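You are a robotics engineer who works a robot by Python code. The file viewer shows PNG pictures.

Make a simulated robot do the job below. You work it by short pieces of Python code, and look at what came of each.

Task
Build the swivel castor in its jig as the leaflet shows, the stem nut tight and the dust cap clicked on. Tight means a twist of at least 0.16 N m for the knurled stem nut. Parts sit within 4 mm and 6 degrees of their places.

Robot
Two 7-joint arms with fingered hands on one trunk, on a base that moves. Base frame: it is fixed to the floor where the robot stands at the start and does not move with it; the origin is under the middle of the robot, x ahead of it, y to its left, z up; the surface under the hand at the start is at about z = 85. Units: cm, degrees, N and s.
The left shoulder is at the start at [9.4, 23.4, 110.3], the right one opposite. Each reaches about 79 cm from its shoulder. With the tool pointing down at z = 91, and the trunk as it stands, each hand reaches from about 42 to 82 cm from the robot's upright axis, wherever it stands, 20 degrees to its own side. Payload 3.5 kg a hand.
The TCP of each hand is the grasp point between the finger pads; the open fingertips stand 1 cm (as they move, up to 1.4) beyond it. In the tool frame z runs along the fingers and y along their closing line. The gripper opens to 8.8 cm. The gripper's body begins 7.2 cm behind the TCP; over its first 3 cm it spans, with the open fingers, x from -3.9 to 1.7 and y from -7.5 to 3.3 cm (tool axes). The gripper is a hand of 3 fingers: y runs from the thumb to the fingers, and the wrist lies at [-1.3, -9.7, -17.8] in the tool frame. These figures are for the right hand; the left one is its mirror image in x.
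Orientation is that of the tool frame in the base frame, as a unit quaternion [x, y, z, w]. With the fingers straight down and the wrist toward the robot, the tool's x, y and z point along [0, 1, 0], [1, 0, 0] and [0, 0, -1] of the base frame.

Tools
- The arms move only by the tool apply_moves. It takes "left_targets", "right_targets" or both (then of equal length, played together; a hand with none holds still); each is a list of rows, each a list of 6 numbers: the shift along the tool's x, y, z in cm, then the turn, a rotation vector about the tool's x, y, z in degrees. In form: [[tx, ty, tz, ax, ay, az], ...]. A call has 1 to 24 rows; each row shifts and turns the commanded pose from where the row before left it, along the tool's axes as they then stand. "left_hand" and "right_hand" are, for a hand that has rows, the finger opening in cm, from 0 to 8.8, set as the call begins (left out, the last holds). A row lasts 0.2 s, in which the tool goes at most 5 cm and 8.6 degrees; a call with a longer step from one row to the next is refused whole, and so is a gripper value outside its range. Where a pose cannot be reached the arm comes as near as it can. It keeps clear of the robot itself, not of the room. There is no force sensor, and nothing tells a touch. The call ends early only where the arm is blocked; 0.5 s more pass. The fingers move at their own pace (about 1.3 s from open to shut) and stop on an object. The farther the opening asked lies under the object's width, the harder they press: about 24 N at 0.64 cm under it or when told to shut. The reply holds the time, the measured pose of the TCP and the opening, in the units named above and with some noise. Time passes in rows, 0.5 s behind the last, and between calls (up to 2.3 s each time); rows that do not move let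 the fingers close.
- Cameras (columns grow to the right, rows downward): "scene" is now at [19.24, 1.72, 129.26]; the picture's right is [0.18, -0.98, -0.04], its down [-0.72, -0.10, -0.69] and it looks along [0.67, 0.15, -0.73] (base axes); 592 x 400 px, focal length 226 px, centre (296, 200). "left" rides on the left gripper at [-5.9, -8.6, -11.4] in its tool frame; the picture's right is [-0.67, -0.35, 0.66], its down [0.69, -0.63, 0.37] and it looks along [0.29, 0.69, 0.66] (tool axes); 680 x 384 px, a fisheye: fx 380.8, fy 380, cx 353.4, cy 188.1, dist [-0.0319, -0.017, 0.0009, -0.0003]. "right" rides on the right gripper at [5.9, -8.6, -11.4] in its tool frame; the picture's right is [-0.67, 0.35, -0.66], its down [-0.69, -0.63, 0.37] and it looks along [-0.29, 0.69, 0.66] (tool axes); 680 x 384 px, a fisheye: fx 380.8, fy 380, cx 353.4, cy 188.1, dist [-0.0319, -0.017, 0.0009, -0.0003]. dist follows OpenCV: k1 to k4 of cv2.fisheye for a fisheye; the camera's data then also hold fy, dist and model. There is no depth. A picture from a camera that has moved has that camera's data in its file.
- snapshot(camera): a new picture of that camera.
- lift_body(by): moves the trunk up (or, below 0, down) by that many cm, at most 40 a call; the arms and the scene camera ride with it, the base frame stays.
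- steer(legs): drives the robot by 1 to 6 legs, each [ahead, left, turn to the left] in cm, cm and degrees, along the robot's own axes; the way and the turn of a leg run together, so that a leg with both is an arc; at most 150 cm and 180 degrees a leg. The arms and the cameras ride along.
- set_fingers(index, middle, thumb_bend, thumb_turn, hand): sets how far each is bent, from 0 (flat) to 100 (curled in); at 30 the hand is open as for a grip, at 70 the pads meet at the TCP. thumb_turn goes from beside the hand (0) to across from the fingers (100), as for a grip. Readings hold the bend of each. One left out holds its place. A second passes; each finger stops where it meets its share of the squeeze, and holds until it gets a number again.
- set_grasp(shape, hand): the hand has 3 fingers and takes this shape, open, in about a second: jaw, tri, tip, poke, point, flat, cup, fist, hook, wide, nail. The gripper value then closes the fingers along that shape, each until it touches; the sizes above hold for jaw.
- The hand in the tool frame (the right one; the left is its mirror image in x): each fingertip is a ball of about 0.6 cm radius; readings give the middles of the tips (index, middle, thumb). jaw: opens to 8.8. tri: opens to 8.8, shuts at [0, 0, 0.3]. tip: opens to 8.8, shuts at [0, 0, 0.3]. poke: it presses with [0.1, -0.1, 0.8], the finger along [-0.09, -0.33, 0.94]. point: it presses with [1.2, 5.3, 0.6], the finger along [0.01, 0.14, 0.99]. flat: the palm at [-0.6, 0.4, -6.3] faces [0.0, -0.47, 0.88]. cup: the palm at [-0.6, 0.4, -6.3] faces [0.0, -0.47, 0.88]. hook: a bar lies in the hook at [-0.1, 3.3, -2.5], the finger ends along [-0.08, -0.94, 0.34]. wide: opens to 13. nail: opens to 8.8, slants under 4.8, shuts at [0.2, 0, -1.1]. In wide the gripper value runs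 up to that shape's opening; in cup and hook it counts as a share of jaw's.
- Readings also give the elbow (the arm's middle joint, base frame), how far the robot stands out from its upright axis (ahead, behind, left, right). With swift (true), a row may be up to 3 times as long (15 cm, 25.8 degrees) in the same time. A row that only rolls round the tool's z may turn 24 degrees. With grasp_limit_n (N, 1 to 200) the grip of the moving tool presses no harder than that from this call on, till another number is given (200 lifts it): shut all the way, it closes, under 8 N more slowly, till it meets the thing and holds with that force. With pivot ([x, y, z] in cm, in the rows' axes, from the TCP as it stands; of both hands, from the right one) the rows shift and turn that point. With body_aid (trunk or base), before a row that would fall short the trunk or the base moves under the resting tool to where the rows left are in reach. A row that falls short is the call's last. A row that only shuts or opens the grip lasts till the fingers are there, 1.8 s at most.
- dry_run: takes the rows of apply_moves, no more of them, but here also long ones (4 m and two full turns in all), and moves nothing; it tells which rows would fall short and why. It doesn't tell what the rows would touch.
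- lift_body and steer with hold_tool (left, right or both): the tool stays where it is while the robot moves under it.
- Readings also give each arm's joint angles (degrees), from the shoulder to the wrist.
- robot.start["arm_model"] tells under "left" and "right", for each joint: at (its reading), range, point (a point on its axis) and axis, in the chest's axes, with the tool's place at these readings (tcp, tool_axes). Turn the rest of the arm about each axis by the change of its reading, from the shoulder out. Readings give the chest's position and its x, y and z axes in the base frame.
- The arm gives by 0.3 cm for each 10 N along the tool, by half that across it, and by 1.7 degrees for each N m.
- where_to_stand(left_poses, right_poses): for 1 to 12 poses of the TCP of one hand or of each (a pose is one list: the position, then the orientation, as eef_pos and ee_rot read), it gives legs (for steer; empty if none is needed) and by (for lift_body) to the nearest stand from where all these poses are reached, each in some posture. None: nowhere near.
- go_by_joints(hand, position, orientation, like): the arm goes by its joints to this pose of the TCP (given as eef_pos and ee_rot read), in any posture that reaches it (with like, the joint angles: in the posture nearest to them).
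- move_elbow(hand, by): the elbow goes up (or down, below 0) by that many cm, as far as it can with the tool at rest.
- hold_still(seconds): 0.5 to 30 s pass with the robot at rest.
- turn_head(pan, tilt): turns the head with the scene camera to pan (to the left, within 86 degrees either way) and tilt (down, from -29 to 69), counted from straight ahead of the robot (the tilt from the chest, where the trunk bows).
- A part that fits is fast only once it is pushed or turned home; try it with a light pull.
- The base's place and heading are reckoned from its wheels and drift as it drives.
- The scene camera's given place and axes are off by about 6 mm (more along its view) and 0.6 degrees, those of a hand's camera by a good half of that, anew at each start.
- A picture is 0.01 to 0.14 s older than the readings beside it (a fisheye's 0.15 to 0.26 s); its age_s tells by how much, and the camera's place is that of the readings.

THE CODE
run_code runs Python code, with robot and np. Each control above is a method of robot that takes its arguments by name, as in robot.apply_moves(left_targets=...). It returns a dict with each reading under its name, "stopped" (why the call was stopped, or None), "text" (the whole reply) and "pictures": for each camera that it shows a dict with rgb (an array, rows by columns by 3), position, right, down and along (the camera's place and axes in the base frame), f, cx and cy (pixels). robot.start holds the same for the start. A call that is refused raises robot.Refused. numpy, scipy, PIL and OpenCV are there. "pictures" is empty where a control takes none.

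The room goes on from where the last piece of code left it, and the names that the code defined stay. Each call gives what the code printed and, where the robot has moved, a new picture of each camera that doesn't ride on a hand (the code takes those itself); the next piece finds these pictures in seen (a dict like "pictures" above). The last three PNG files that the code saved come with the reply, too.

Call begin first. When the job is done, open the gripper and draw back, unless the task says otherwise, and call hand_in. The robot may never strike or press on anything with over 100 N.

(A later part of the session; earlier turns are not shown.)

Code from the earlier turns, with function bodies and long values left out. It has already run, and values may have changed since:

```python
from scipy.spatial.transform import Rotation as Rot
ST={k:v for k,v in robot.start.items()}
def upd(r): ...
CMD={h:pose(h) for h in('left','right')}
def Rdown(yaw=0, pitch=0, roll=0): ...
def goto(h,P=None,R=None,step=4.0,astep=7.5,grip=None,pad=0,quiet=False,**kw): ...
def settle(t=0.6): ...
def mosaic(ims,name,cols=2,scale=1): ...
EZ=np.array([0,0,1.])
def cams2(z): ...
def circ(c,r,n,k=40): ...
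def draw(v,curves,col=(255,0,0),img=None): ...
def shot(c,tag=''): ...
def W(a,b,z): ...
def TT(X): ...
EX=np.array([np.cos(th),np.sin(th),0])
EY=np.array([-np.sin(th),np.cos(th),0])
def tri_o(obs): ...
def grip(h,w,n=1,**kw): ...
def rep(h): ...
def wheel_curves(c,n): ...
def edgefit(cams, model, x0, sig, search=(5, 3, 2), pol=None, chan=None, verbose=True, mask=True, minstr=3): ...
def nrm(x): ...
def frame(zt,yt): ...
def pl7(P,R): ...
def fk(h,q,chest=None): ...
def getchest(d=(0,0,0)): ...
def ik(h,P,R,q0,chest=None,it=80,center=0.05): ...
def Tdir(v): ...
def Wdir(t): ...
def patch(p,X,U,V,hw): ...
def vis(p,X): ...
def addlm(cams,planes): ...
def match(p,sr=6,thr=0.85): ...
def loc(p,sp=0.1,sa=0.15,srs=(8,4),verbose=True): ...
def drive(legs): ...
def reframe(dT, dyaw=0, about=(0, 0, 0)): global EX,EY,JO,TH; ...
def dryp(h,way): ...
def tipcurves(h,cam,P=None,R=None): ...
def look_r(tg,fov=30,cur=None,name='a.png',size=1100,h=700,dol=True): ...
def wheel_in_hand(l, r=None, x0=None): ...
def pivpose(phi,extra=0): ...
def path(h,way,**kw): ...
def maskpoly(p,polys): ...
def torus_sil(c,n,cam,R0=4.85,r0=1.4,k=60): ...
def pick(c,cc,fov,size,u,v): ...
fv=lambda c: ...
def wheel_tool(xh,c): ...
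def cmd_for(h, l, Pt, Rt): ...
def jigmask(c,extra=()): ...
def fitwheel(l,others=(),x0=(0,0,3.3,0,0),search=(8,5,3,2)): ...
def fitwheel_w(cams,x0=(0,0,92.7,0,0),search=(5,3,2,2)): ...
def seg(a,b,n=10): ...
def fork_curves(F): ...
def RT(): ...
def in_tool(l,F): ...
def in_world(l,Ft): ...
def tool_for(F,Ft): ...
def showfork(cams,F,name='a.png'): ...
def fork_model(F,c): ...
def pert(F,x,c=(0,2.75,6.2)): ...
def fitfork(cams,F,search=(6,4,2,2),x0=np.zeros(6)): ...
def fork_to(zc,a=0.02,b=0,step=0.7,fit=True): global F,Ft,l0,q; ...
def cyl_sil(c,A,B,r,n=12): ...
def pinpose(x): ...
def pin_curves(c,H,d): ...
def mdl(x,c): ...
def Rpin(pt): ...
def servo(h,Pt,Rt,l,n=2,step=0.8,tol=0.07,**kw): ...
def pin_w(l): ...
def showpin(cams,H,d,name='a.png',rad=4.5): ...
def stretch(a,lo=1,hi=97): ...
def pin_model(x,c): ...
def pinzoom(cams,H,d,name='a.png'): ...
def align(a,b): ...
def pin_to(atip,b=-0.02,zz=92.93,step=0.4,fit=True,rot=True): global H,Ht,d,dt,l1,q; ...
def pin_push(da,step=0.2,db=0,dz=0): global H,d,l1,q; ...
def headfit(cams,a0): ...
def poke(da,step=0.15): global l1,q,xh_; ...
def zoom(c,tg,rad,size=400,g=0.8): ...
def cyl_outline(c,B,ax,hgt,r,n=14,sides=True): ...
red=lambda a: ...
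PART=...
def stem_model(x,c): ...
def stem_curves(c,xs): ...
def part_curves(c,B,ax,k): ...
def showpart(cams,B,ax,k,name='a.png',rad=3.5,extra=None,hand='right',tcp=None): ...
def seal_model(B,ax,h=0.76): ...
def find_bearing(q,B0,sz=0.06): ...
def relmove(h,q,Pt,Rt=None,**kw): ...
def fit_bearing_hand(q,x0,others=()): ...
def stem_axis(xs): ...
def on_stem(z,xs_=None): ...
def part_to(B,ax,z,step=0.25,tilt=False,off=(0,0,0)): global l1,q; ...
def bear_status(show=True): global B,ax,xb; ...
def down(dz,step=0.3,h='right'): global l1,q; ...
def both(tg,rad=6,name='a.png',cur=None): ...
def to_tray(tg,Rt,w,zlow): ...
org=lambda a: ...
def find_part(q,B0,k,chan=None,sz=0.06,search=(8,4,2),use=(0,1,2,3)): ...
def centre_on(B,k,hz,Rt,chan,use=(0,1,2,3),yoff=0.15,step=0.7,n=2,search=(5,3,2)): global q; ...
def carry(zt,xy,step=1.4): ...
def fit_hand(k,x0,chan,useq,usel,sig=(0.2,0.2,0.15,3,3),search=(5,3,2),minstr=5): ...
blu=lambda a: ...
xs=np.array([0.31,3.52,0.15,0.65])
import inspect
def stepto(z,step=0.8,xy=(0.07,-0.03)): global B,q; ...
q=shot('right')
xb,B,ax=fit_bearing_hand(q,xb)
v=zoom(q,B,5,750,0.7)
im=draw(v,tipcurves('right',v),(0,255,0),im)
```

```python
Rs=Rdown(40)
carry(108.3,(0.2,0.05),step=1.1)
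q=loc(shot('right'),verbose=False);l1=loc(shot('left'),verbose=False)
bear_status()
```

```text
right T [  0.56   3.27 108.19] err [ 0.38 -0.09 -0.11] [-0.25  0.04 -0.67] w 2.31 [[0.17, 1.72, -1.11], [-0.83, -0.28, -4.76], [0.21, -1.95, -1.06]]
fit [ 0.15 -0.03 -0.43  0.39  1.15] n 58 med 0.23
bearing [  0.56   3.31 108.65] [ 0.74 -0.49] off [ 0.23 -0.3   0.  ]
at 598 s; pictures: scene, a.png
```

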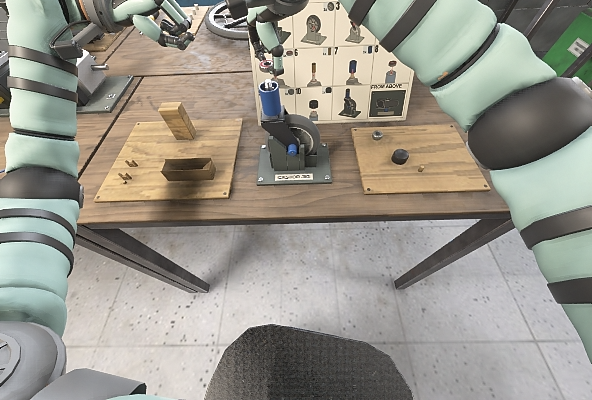

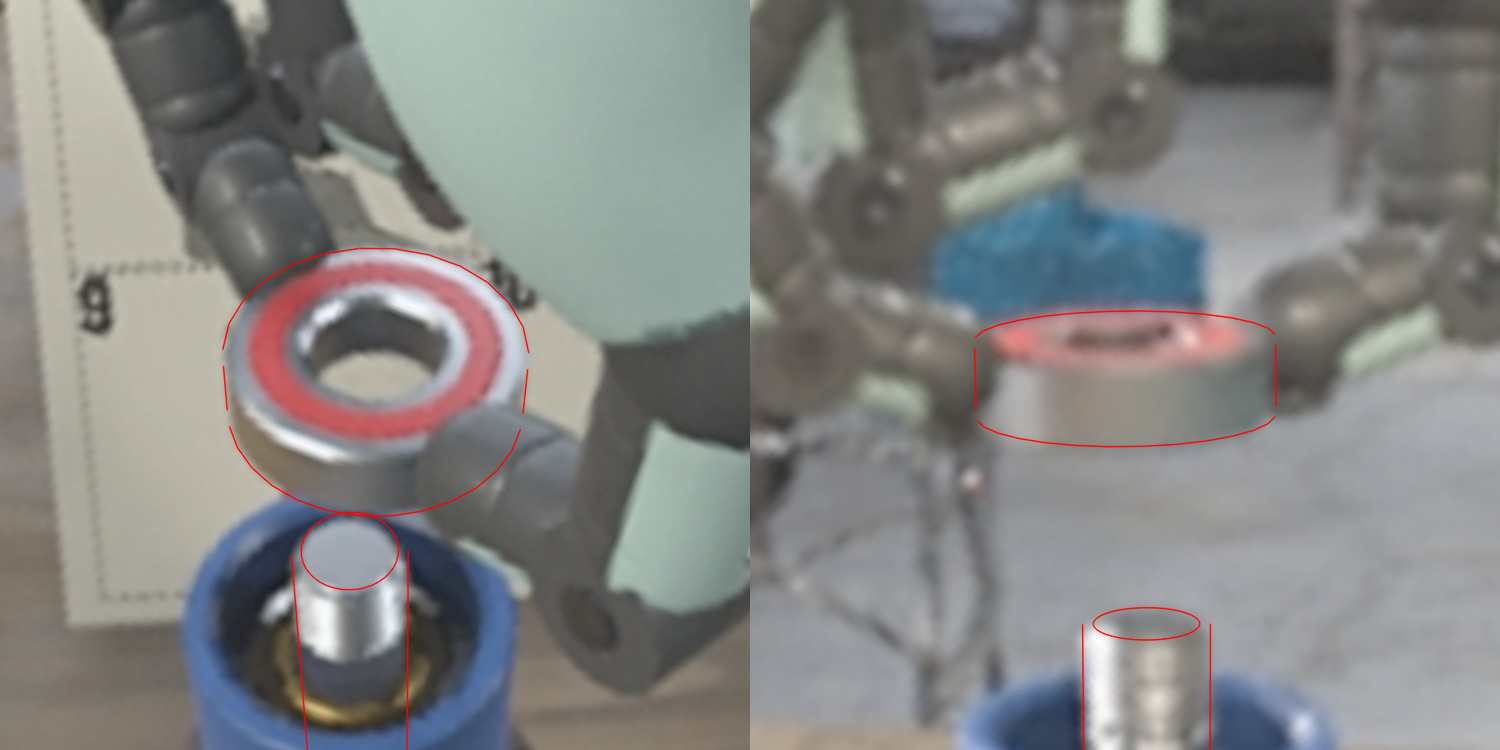

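```python
part_to(B,ax,107.5,step=0.4);bear_status(False)
part_to(B,ax,107.0);bear_status()
```

```text
right T [  0.32   3.57 106.84] err [ 0.37 -0.08 -0.31] [-0.16 -0.03 -0.82] w 2.31 [[0.17, 1.72, -1.11], [-0.83, -0.28, -4.76], [0.21, -1.95, -1.06]]
fit [ 0.09 -0.17 -0.58  1.08  0.61] n 58 med 0.21
bearing [  0.3    3.61 107.38] [0.96 0.14] off [-0.03  0.01  0.  ]
right T [  0.43   3.61 106.54] err [ 0.45 -0.02 -0.23] [-0.25  0.04 -0.67] w 2.31 [[0.17, 1.72, -1.11], [-0.83, -0.28, -4.76], [0.21, -1.95, -1.06]]
fit [ 0.08 -0.11 -0.65  0.46  0.78] n 58 med 0.29
bearing [  0.36   3.62 107.04] [ 0.72 -0.16] off [0.04 0.03 0.  ]
at 601 s; pictures: scene, a.png
```

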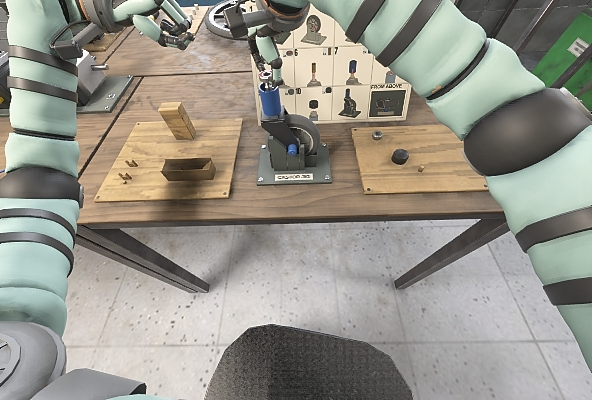

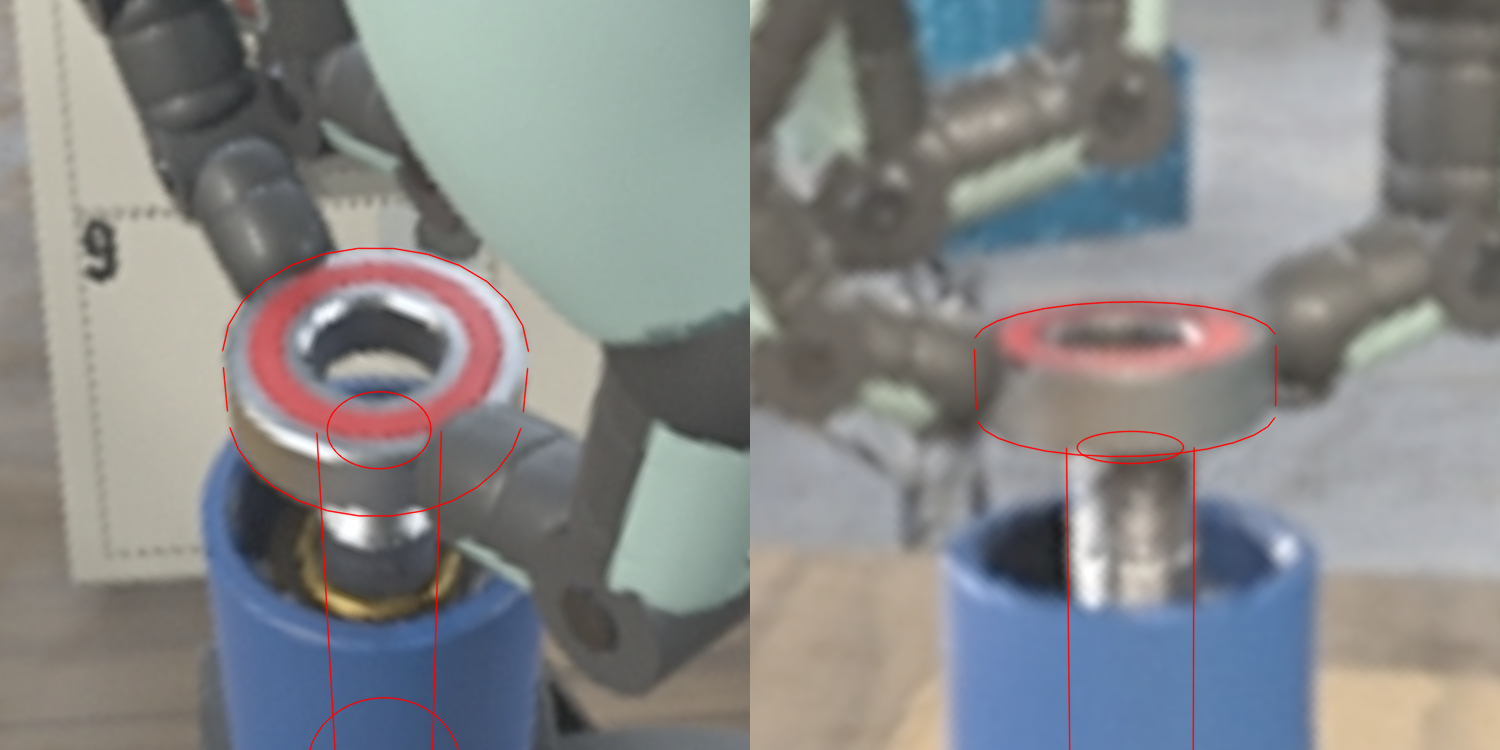

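```python
down(0.75,0.2);bear_status()
```

```text
right T [  0.32   3.4  105.86] err [ 0.34 -0.23 -0.16] [-0.16 -0.03 -0.67] w 2.31 [[0.17, 1.72, -1.11], [-0.83, -0.28, -4.76], [0.21, -1.95, -1.06]]
true [  0.32   3.26 105.77]
fit [ 0.32  0.2  -0.55  0.38  7.43] n 58 med 0.26
bearing [  0.33   3.64 106.32] [ 3.78 -6.08] off [0.   0.06 0.  ]
at 603 s; pictures: scene, a.png
```

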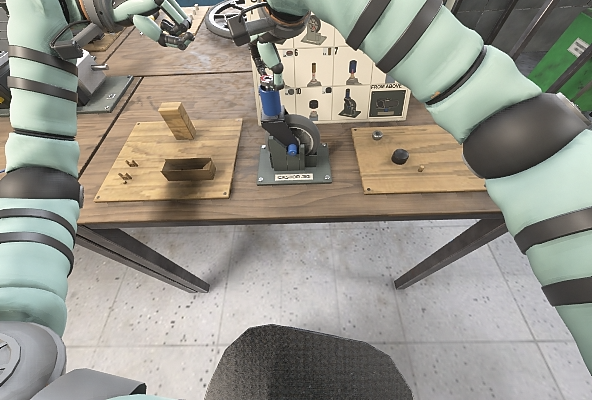

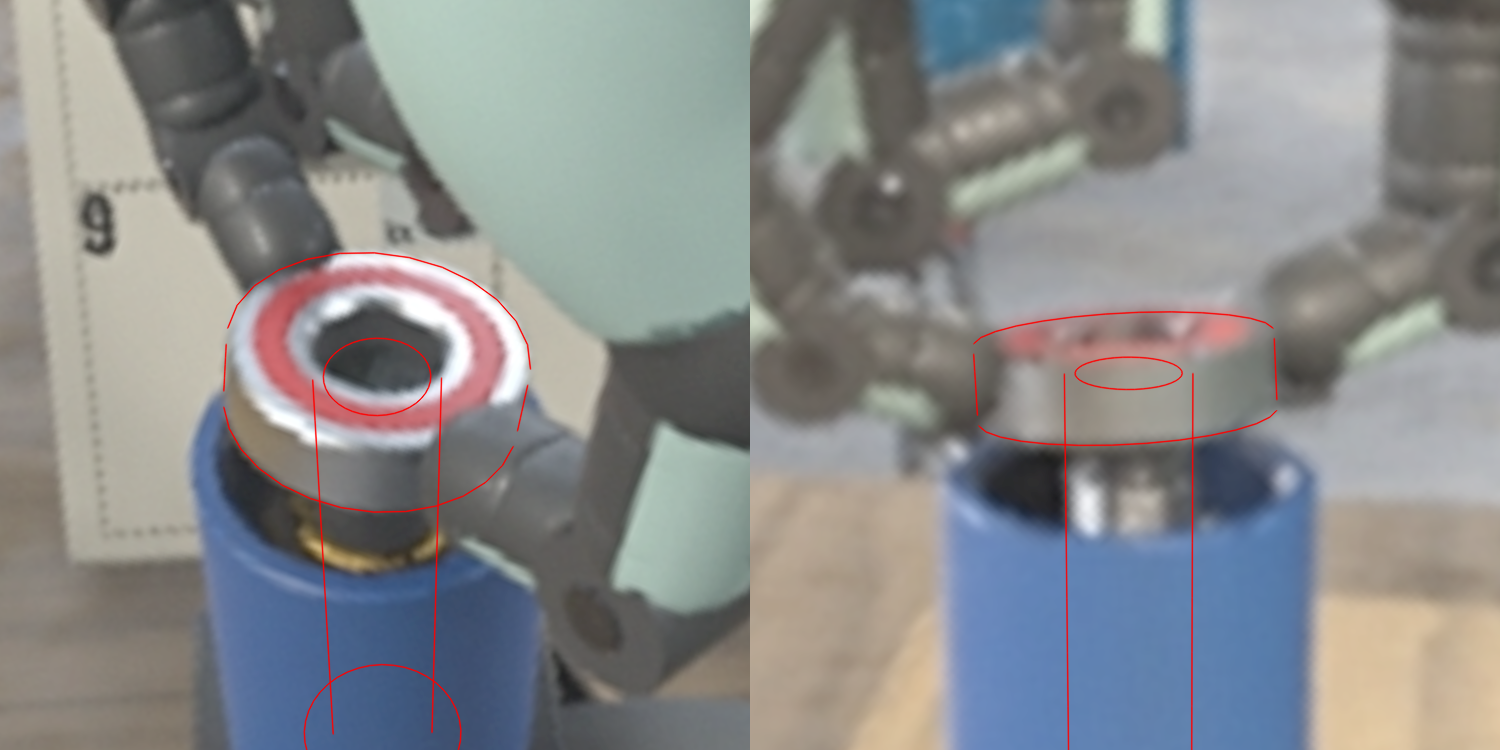

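```python
goto('right',CMD['right'][0]+0.13*EY-0.05*EX,quiet=True)
down(0.45,0.15);bear_status()
```

```text
right T [  0.22   3.66 105.42] err [ 0.29 -0.09 -0.15] [-0.16 -0.03 -0.67] w 2.31 [[0.17, 1.72, -1.11], [-0.83, -0.28, -4.76], [0.21, -1.95, -1.06]]
true [  0.3    3.7  105.36]
fit [ 0.02 -0.06 -0.47  0.57  1.14] n 58 med 0.17
bearing [  0.23   3.69 105.84] [ 0.84 -0.54] off [-0.09  0.11  0.  ]
at 605 s; pictures: scene, a.png
```

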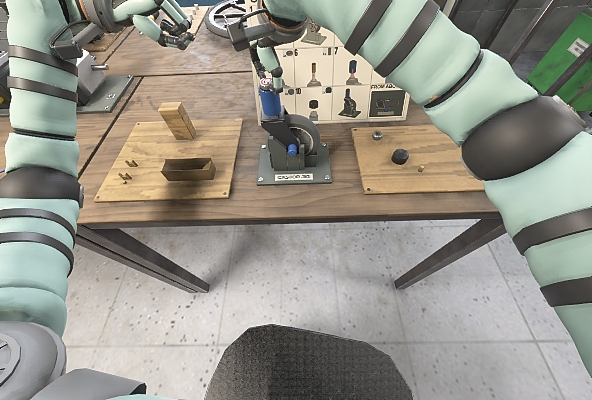

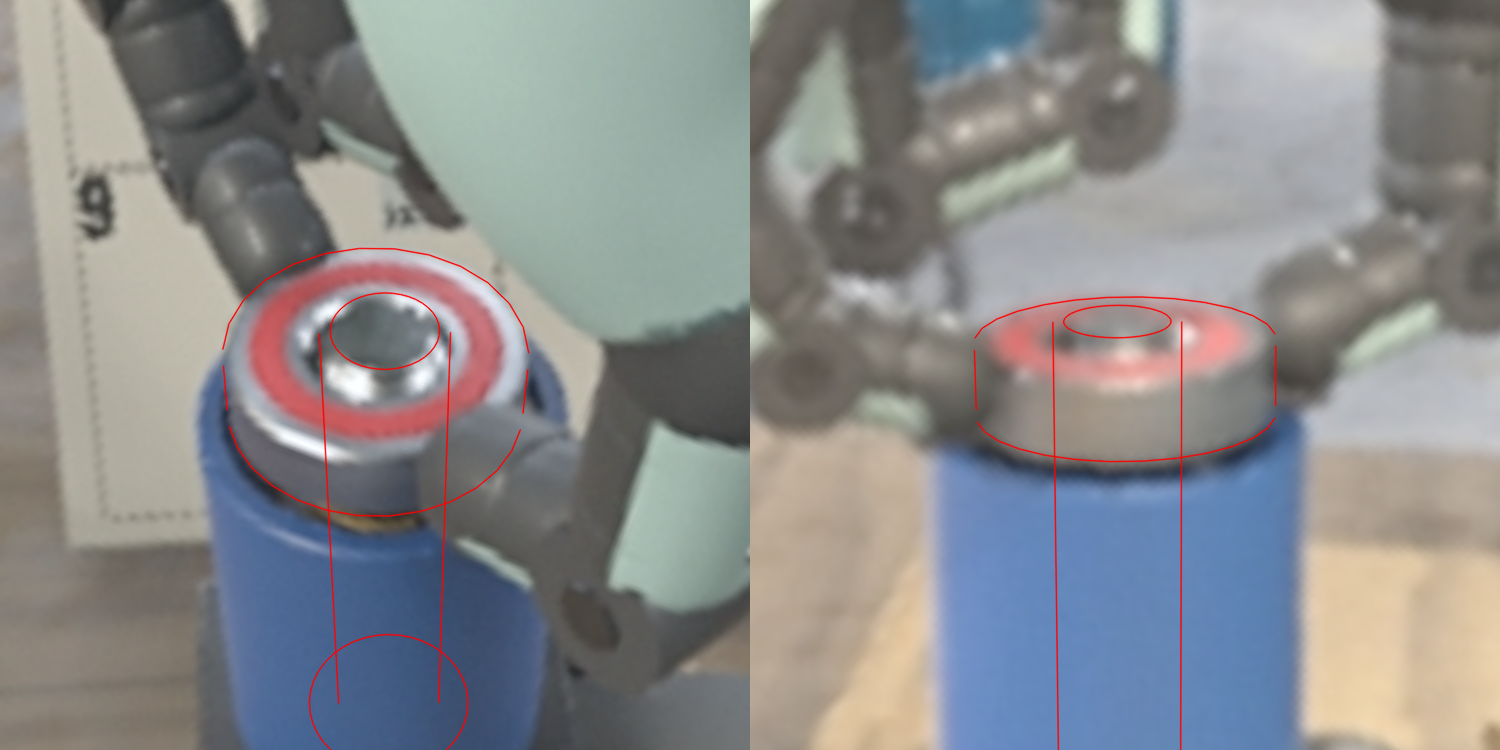

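```python
goto('right',CMD['right'][0]-0.04*EY+0.05*EX,quiet=True)
down(0.3,0.15);bear_status(False)
grip('right',4.2,n=2);settle(1.0);rep('right')
goto('right',CMD['right'][0]+[0,0,2.5],step=0.6,quiet=True);settle()
q=loc(shot('right'),verbose=False);l1=loc(shot('left'),verbose=False)
both(on_stem(105.8),4,cur=lambda v:part_curves(v,on_stem(104.85),EZ,'b1')[:1]+stem_curves(v,xs)[:1])
```

```text
right T [  0.33   3.6  105.33] err [ 0.35 -0.11  0.06] [-0.16 -0.03 -0.82] w 2.35 [[0.17, 1.72, -1.11], [-0.83, -0.28, -4.76], [0.13, -1.87, -1.21]]
true [  0.36   3.59 105.28]
fit [ 0.1  -0.06 -0.48  1.33  0.97] n 58 med 0.25
bearing [  0.26   3.65 105.76] [1.53 0.01] off [-0.07  0.07  0.  ]
right T [  0.25   3.6  105.11] err [ 0.27 -0.1  -0.16] [-0.16 -0.03 -0.67] w 4.19 [[0.01, 2.72, -1.09], [-0.79, -0.26, -3.98], [0.06, -2.86, -1.14]]
at 612 s; pictures: scene, a.png
```

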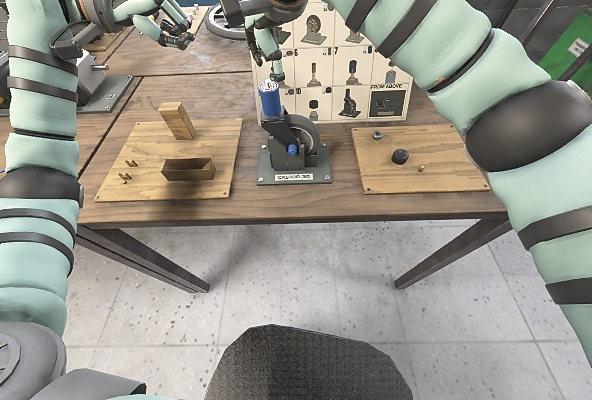

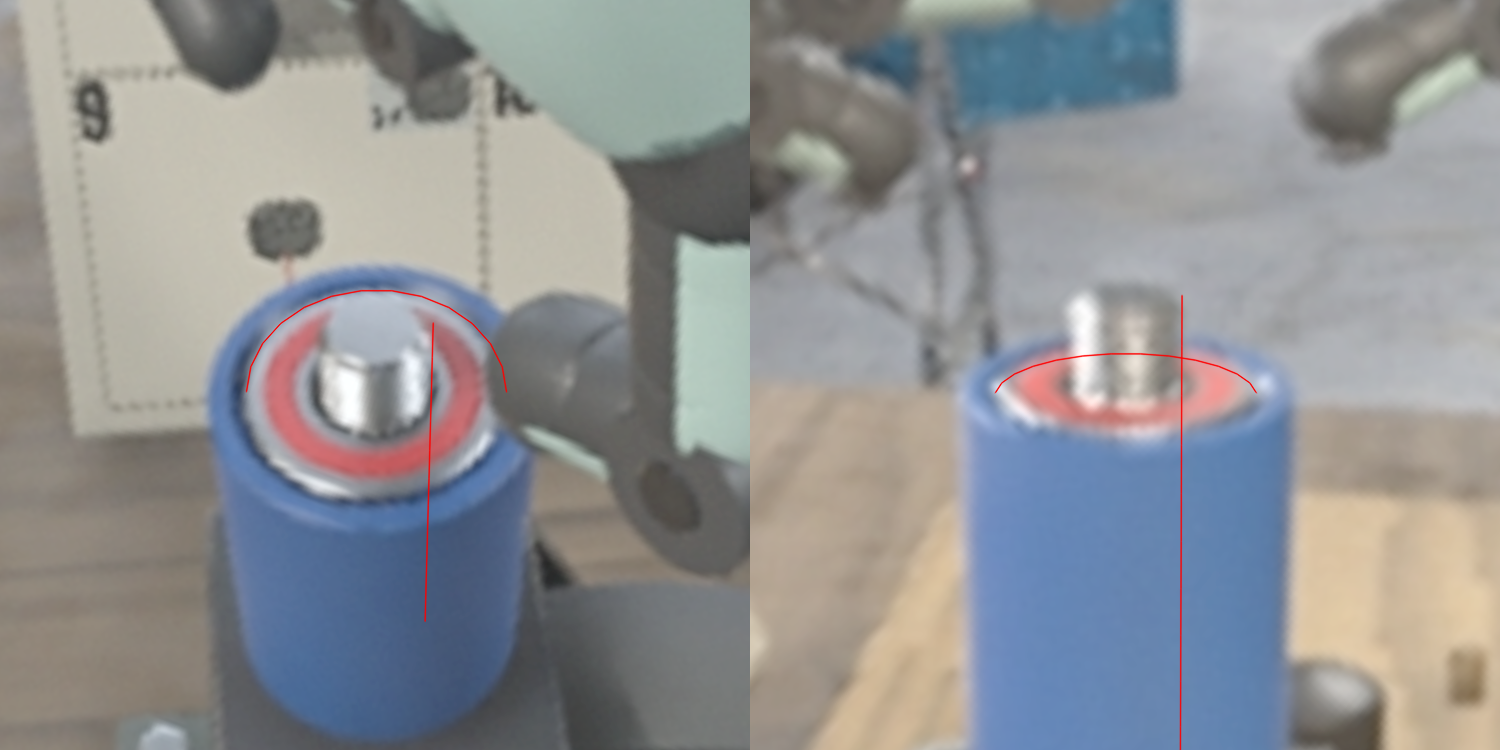

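```python
goto('right',CMD['right'][0]+[0,0,3.5],step=1.5,quiet=True)
goto('right',W(0,-12,111),Rdown(30),step=3,quiet=True)
upd(robot.set_grasp(shape='tri',hand='right'))
print(PART)
Bn=W(7.66,-22.0,85.97);Rn=Rdown(15)
print(dryp('right',[(np.r_[Bn[:2],100],Rn),(np.r_[Bn[:2],87],Rn)]))
```

```text
{'b1': array([ -3.34, -39.65,   0.73,   1.4 ]), 'b2': array([  8.44, -39.98,   0.74,   1.4 ]), 'sp': array([  1.7 , -36.62,   3.35,   0.82]), 'ho': array([  7.7 , -33.56,   4.89,   1.77]), 'nut': array([  7.66, -22.  ,   1.35,   1.2 ]), 'cap': array([ -0.33, -25.84,   1.86,   1.76])}
every row is in reach
right fingertips at the last pose, as now bent (base frame): [[68.3, -8.0, 86.6], [68.7, -9.3, 86.5], [58.9, -11.1, 86.7]]
at 616 s; pictures: scene
```

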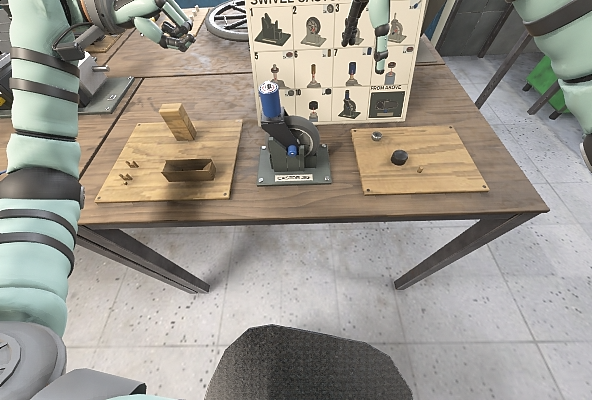

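```python
grip('right',3.8,n=3)
goto('right',np.r_[Bn[:2],100],Rn,step=3,quiet=True);goto('right',np.r_[Bn[:2],91.5],Rn,step=2);settle()
q=shot('right')
B=find_part(q,Bn,'nut',None)
mosaic(showpart([q],B,EZ,'nut',name=None,rad=3)+[zoom(q,B,3,750,0.75)['rgb']],'a.png')
```

```text
right at [63.74 -9.93 91.37] err [ 0.1  -0.22 -0.13] [-0.16 -0.02 -0.46] w 3.81
fit [ 0.1  -0.07 -0.02] n 41 med 0.75
nut [  7.76 -22.07  85.95] rel [0.25 0.13 5.33]
at 624 s; pictures: scene, a.png
```

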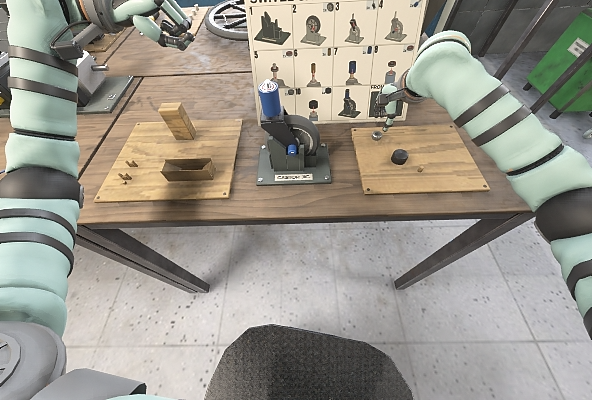

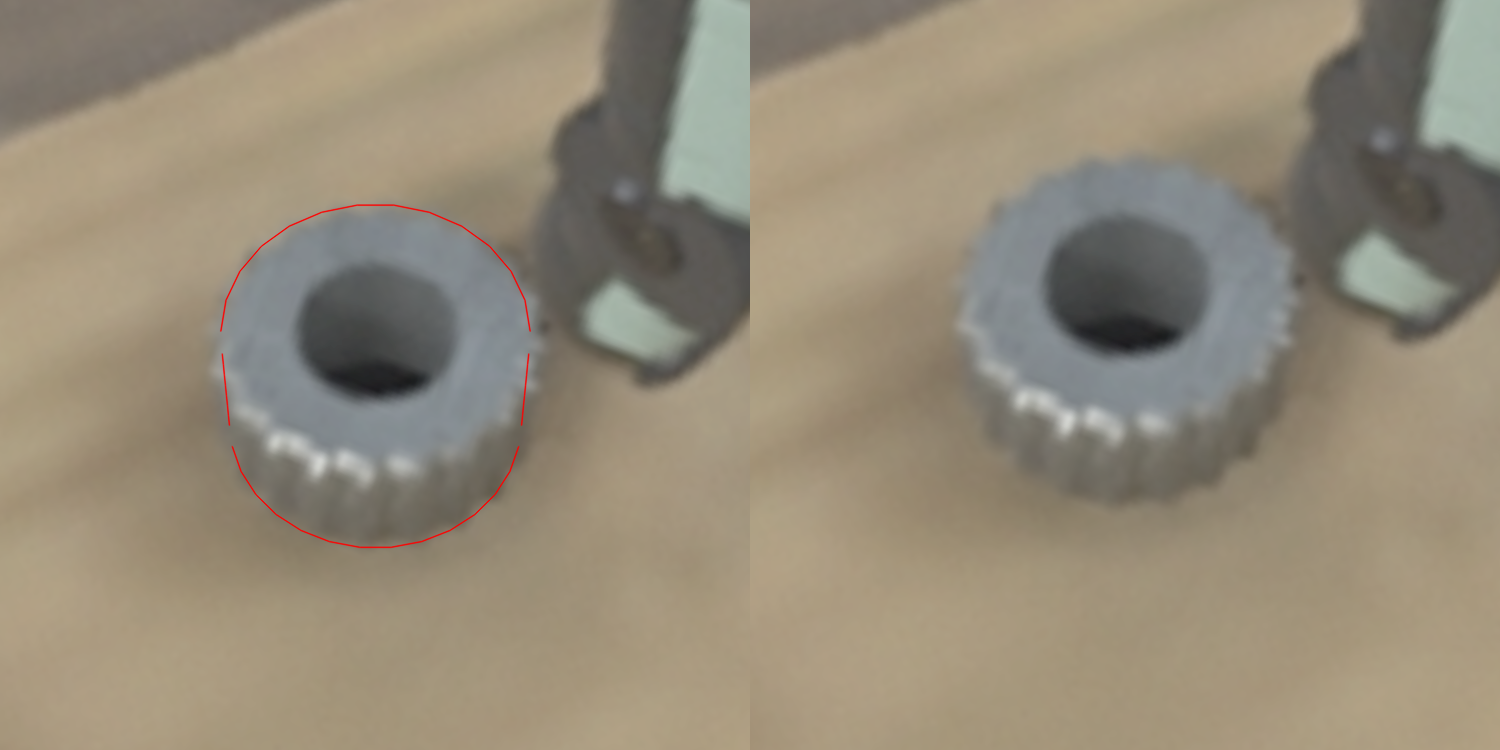

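```python
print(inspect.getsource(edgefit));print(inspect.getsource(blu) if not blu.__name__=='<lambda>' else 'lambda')
def nut_model(c,B,ax):
    o=part_curves(c,B,ax,'nut')
    return [(p_,0) for p_ in o]+[(circ(B+1.35*ax,0.61,ax,24),0)]
def find_nut(q,B0,search=(6,3,2)):
    x=edgefit([q],lambda x,c:nut_model(c,B0+Wdir(x),EZ),[0,0,0],[0.3,0.3,0.06],search=search,chan=None,minstr=4)
    B=B0+Wdir(x);print('nut',TT(B),'rel',q['tcp'][1].inv().apply(B-q['tcp'][0]));return B
B=find_nut(q,B)
for hz,st in ((2.6,1.0),(1.3,0.5)):
    relmove('right',q,B+[0,0,hz]-Rn.apply([0,0.1,0]),Rn,step=st)
    q=shot('right');B=find_nut(q,B);rep('right')
v=zoom(q,B,4,750,0.7)
im=draw(v,[c[0] for c in nut_model(v,B,EZ)]);im=draw(v,tipcurves('right',v),(0,255,0),im)
mosaic([im],'a.png')
```

```text
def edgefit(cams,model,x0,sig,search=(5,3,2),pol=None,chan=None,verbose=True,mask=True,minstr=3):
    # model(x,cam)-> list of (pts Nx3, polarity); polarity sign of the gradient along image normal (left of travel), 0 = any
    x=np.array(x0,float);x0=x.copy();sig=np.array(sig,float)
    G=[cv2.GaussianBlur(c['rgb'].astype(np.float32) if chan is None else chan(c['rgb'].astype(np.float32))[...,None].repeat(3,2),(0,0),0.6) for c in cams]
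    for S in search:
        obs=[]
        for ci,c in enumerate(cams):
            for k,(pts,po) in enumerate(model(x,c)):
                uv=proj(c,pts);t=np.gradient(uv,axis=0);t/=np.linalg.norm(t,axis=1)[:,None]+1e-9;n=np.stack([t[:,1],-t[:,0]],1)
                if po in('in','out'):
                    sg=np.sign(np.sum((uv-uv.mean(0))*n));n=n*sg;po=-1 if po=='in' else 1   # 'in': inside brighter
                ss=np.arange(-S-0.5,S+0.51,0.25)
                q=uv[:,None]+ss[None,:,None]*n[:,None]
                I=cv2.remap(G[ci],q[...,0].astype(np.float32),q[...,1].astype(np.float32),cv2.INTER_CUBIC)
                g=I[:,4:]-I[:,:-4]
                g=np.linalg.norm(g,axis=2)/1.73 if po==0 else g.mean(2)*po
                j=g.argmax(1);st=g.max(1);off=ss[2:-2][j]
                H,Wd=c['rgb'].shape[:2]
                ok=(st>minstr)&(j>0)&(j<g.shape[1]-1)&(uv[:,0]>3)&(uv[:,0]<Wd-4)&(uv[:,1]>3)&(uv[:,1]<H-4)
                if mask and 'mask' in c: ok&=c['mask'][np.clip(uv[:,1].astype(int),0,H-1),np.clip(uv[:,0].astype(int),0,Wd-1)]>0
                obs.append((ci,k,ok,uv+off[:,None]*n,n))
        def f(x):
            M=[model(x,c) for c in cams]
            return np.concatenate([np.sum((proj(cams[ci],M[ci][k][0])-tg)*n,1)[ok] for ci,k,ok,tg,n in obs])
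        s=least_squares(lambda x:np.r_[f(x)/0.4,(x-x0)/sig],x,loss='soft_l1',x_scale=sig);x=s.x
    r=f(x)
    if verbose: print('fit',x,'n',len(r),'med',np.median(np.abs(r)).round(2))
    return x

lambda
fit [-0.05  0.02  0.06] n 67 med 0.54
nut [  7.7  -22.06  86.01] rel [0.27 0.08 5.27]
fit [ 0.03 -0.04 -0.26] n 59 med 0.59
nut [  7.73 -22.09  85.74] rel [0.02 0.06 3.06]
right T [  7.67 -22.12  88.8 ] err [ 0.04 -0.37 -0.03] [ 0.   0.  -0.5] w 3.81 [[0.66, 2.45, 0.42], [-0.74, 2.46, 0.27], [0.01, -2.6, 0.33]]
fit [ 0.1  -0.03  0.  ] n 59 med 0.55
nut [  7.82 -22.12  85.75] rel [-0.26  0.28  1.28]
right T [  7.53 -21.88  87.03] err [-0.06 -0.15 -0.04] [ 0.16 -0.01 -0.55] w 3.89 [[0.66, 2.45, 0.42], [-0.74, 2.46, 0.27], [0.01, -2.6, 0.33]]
at 627 s; pictures: scene, a.png
```

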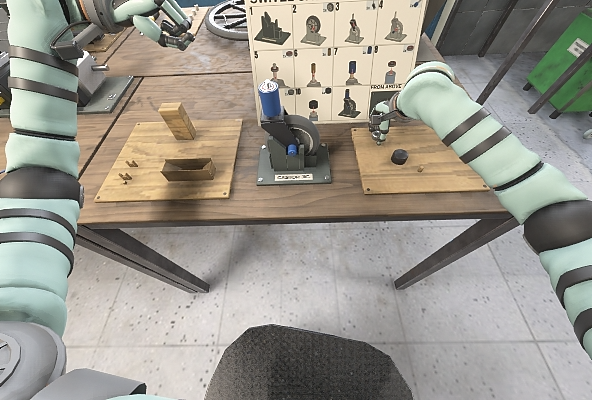

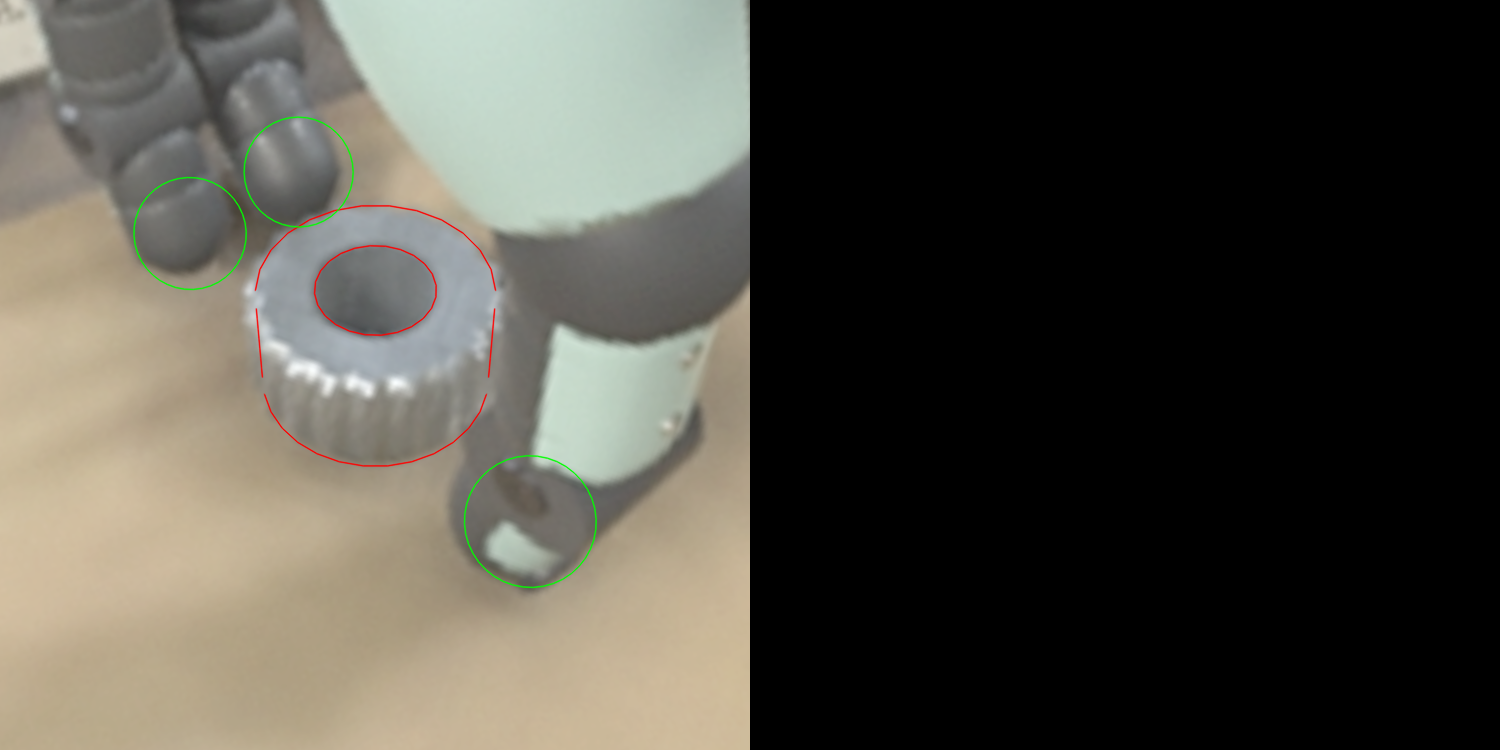

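```python
goto('right',CMD['right'][0]+Rn.apply([-0.15,0.03,-0.12]),quiet=True);settle();rep('right')
grip('right',0,n=1,grasp_limit_n=8);settle(1.0);rep('right')
q=shot('right');B=find_nut(q,B+[0,0,0.15])
v=zoom(q,B,4,750,0.7)
im=draw(v,[c[0] for c in nut_model(v,B,EZ)]);im=draw(v,tipcurves('right',v),(0,255,0),im)
mosaic([im,v['rgb']],'a.png')
```

```text
right T [  7.72 -21.98  87.03] err [ 0.09 -0.1  -0.16] [ 0.16 -0.01 -0.55] w 3.86 [[0.66, 2.45, 0.42], [-0.74, 2.46, 0.27], [0.01, -2.6, 0.33]]
right T [  7.72 -21.97  87.02] err [ 0.1  -0.09 -0.17] [ 0.16 -0.01 -0.55] w 1.92 [[0.76, 1.54, 0.34], [-0.7, 1.45, 0.32], [0.05, -1.7, 0.25]]
fit [ 0.18 -0.16  0.01] n 45 med 0.47
nut [  8.   -22.28  85.91] rel [-0.33  0.25  1.11]
at 630 s; pictures: scene, a.png
```

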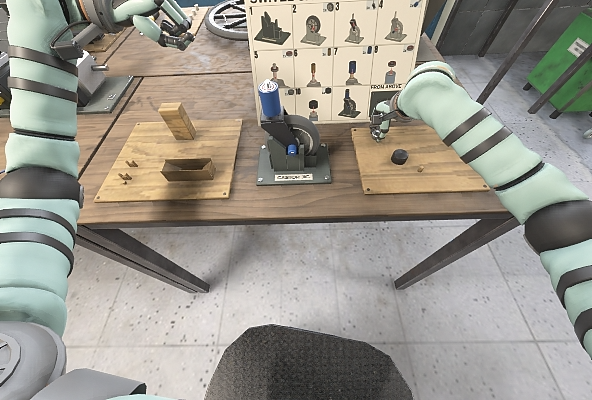

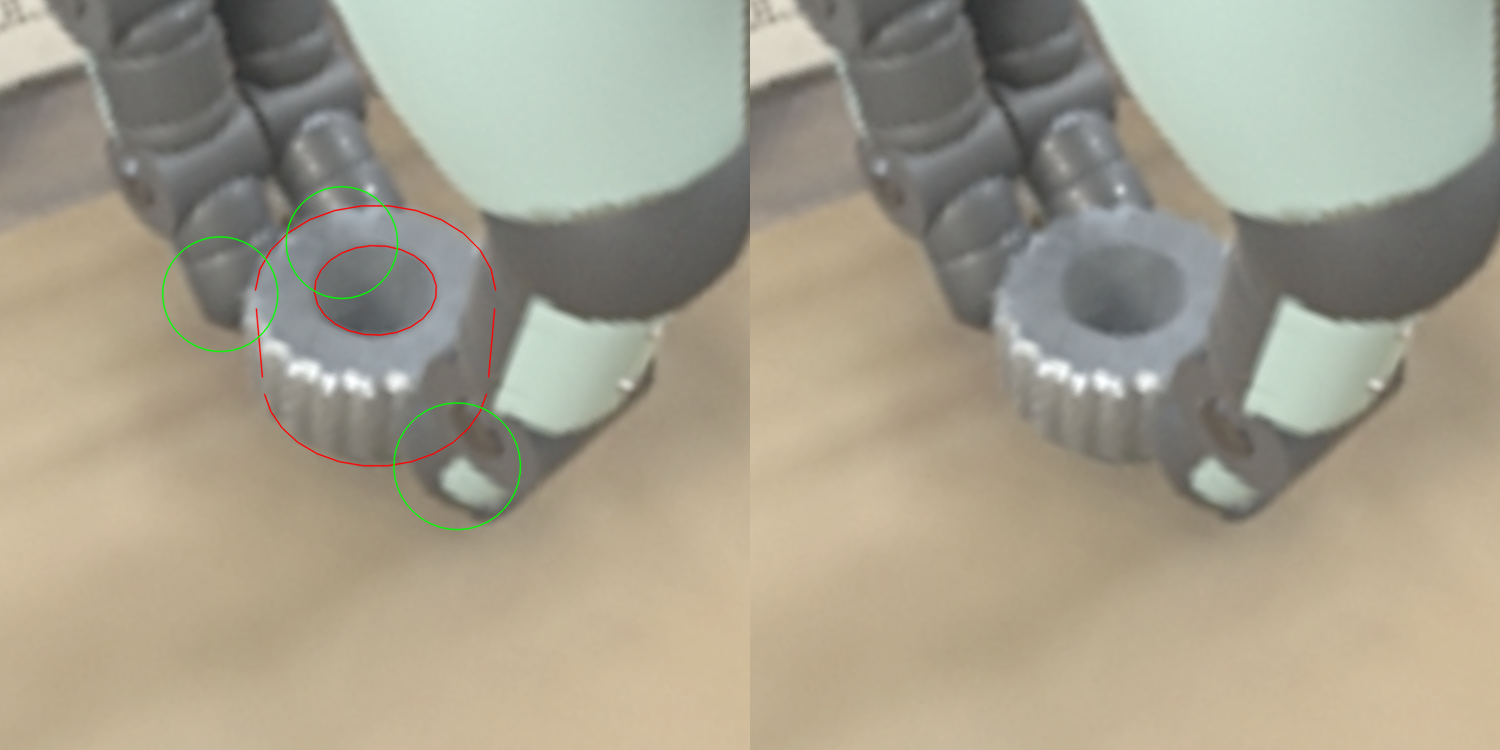

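```python
goto('right',CMD['right'][0]+[0,0,1.5],step=0.5,quiet=True);settle(1.0);rep('right')
if ST['right_gripper_width']>1.6:
    Rs=Rdown(40)
    path('right',[(W(6,-21,95),Rn),(W(0,-10,110),Rdown(36)),(on_stem(110)-0.3*EX+0.05*EY,Rs)],step=1.3,astep=3);settle();rep('right')
    q=loc(shot('right'),verbose=False);l1=loc(shot('left'),verbose=False)
    P,R=q['tcp'];B=P+R.apply([-0.1,0.1,1.05])
    showpart([q,l1],B,EZ,'nut',extra=lambda v:stem_curves(v,xs),rad=4)
```

```text
right T [  7.58 -21.98  88.55] err [-0.05 -0.1  -0.14] [ 0.16 -0.01 -0.55] w 1.92 [[0.76, 1.54, 0.34], [-0.7, 1.45, 0.32], [0.05, -1.7, 0.25]]
right T [  0.3    3.78 109.82] err [ 0.27  0.1  -0.18] [ 0.09 -0.07 -0.93] w 1.78 [[0.76, 1.38, 0.49], [-0.74, 1.39, 0.28], [0.18, -1.7, 0.34]]
at 641 s; pictures: scene, a.png
```

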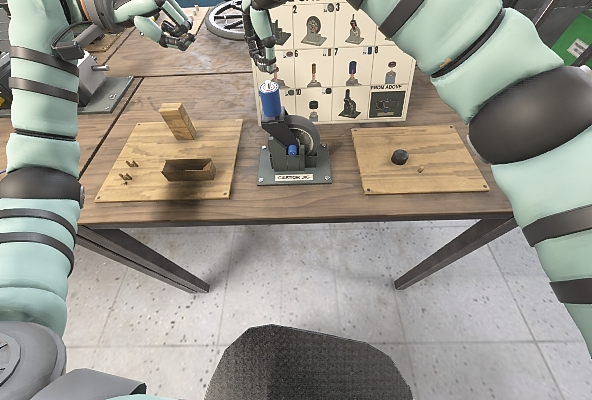

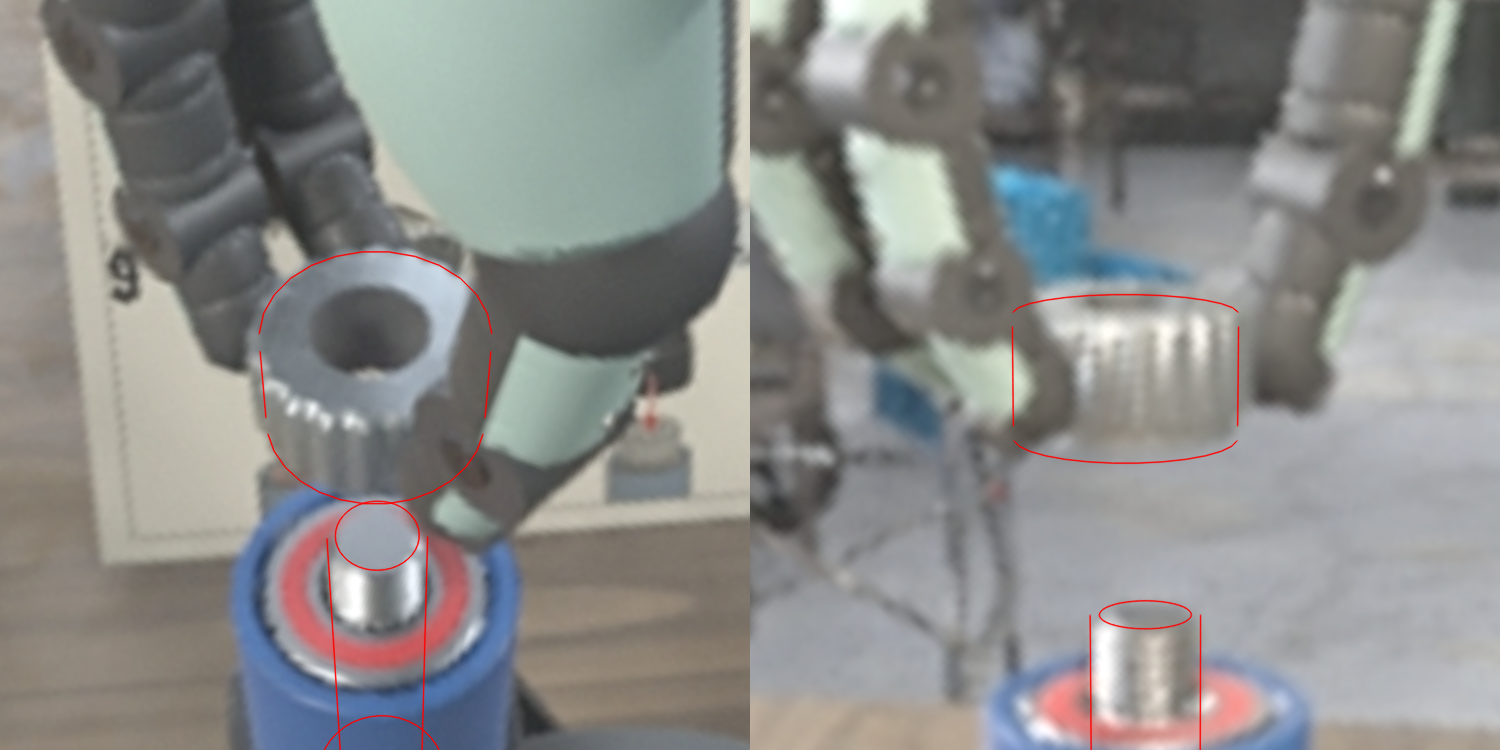

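```python
Pn=on_stem(107.5)
for y in (60,80,100,120,140,20,0,-20,-40,-60):
    ys=np.linspace(40,y,max(2,int(abs(y-40)/10)+1))[1:]
    print(y, str(dryp('right',[(Pn,Rdown(k)) for k in ys]))[:300])
print(ST['right_joint angles'], ST["right joints allow a turn about the tool's z of"] , ST['right_elbow'])
print([ (j['range']) for j in robot.start['arm_model']['right']['joints']] if 'joints' in robot.start['arm_model']['right'] else robot.start['arm_model']['right'])
```

```text
60 every row is in reach
right fingertips at the last pose, as now bent (base frame): [[52.2, 15.8, 106.9], [53.6, 15.0, 107.0], [51.2, 12.8, 107.0]]
80 every row is in reach
right fingertips at the last pose, as now bent (base frame): [[51.6, 15.7, 106.9], [53.2, 15.4, 107.0], [51.7, 12.5, 107.0]]
100 every row is in reach
right fingertips at the last pose, as now bent (base frame): [[51.1, 15.4, 106.9], [52.7, 15.7, 107.0], [52.3, 12.5, 107.0]]
120 right hand would fall short: row 21, 22, 24 (row 21: the arm is stretched; short by 0.3 cm and 4.0 degrees; no clear posture reaches the last pose from here; it does with the base 10.0 cm ahead and 0.0 to the left; it does with the tool turned by [15.0, -26.0, 0.0] degrees about the base axes; with 
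140 right hand would fall short: row 14, 15, 16, 17, 18, 19, 20 (row 14: the arm is stretched; short by 0.1 cm and 5.0 degrees; no clear posture reaches the last pose from here; it does with the base 20.0 cm ahead and 0.0 to the left; with body_aid the robot looks for a place from which the rows are in 
20 every row is in reach
right fingertips at the last pose, as now bent (base frame): [[53.2, 15.4, 106.9], [53.7, 13.8, 107.0], [50.5, 13.7, 107.0]]
0 every row is in reach
right fingertips at the last pose, as now bent (base frame): [[53.5, 14.9, 106.9], [53.5, 13.3, 107.0], [50.4, 14.3, 107.0]]
-20 every row is in reach
right fingertips at the last pose, as now bent (base frame): [[53.7, 14.4, 106.9], [53.2, 12.9, 107.0], [50.6, 14.8, 107.0]]
-40 right hand would fall short: row 21, 22, 23, 24 (row 21: the arm would meet the robot's body; short by 0.0 cm and 3.0 degrees; no clear posture reaches the last pose from here; it does with the base 7.1 cm ahead and 7.1 to the left; it does with the tool turned by [11.0, -10.0, 0.0] degrees about th
-60 right hand would fall short: row 14, 15, 16, 17, 18, 19, 20 (row 14: the arm would meet the robot's body; short by 0.0 cm and 5.0 degrees; no clear posture reaches the last pose from here; it does with the base 7.1 cm ahead and 7.1 to the left; it does with the tool turned by [29.0, -8.0, 0.0] degre
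[107.2, 13.9, -42.2, 67.5, 94.4, -106.6, 64.0] [50.0, -60.0] [35.27, -16.3, 114.07]
{'at': [100.56, 64.86, -42.79, 101.15, 120.68, -127.07, 99.34], 'range': [[-66.0, 170.0], [-23.0, 147.0], [-147.0, 147.0], [2.0, 144.0], [-164.0, 164.0], [-164.0, 164.0], [-172.0, 172.0]], 'point': [[3.55, -17.32, 0.05], [5.5, -23.36, 2.31], [11.47, -29.41, 5.37], [26.43, -41.58, 14.37], [30.53, -35.83, 20.86], [34.85, -20.4, 31.86], [39.01, -20.4, 28.27]], 'axis': [[-0.0011, -0.9554, 0.2953], [0.1869, -0.2903, -0.9385], [0.6607, -0.6698, 0.3388], [-0.6604, -0.3043, 0.6865], [0.2222, 0.7941, 0.5657], [0.9371, 0.1397, 0.3199], [0.7569, -0.0003, -0.6536]], 'slides': [False, False, False, False, False, False, False], 'tcp': [48.08, -19.13, 16.53], 'tool_axes': [[0.0007, 1.0, 0.0003], [0.9775, -0.0007, 0.2111], [0.2111, 0.0002, -0.9775]]}
at 641 s; pictures: scene
```

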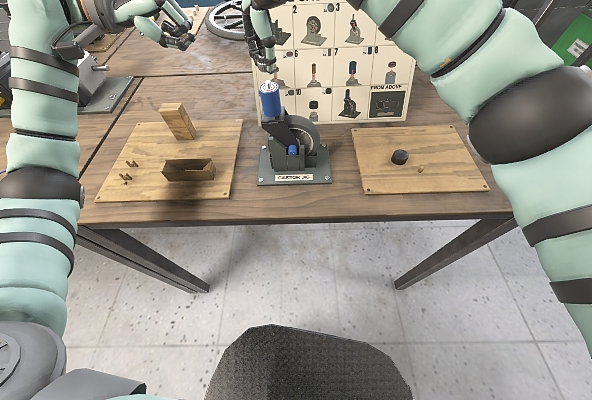

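```python
P,R=q['tcp']
def pz(x): return P+R.apply(x[:3]),R.apply(Rot.from_rotvec(np.radians([x[3],x[4],0])).apply([0,0,-1]))
def nm(x,c):
    B,ax=pz(x);o=cyl_outline(c,B,ax,x[5],x[6])
    m=[(p_,0) for p_ in o]
    if c['cam']=='right': m+=[(circ(B+x[5]*ax,x[7],ax,24),0)]*2
    return m
q.pop('mask',None)
xn=edgefit([q,l1],nm,[-0.1,0.05,0.95,0,0,1.35,1.22,0.61],[0.2,0.2,0.15,2,2,0.08,0.04,0.03],search=(4,3,2),minstr=5)
B,ax=pz(xn);print(TT(B),np.degrees(Tdir(ax))[:2])
both(B,3,cur=lambda v:[m[0] for m in nm(xn,dict(v,cam='right'))]+stem_curves(v,xs))
```

```text
fit [ 0.01 -0.01  0.73  2.59  0.02  1.21  1.24  0.63] n 115 med 0.39
[  0.39   3.63 108.99] [2.05 1.22]
at 641 s; pictures: a.png
```

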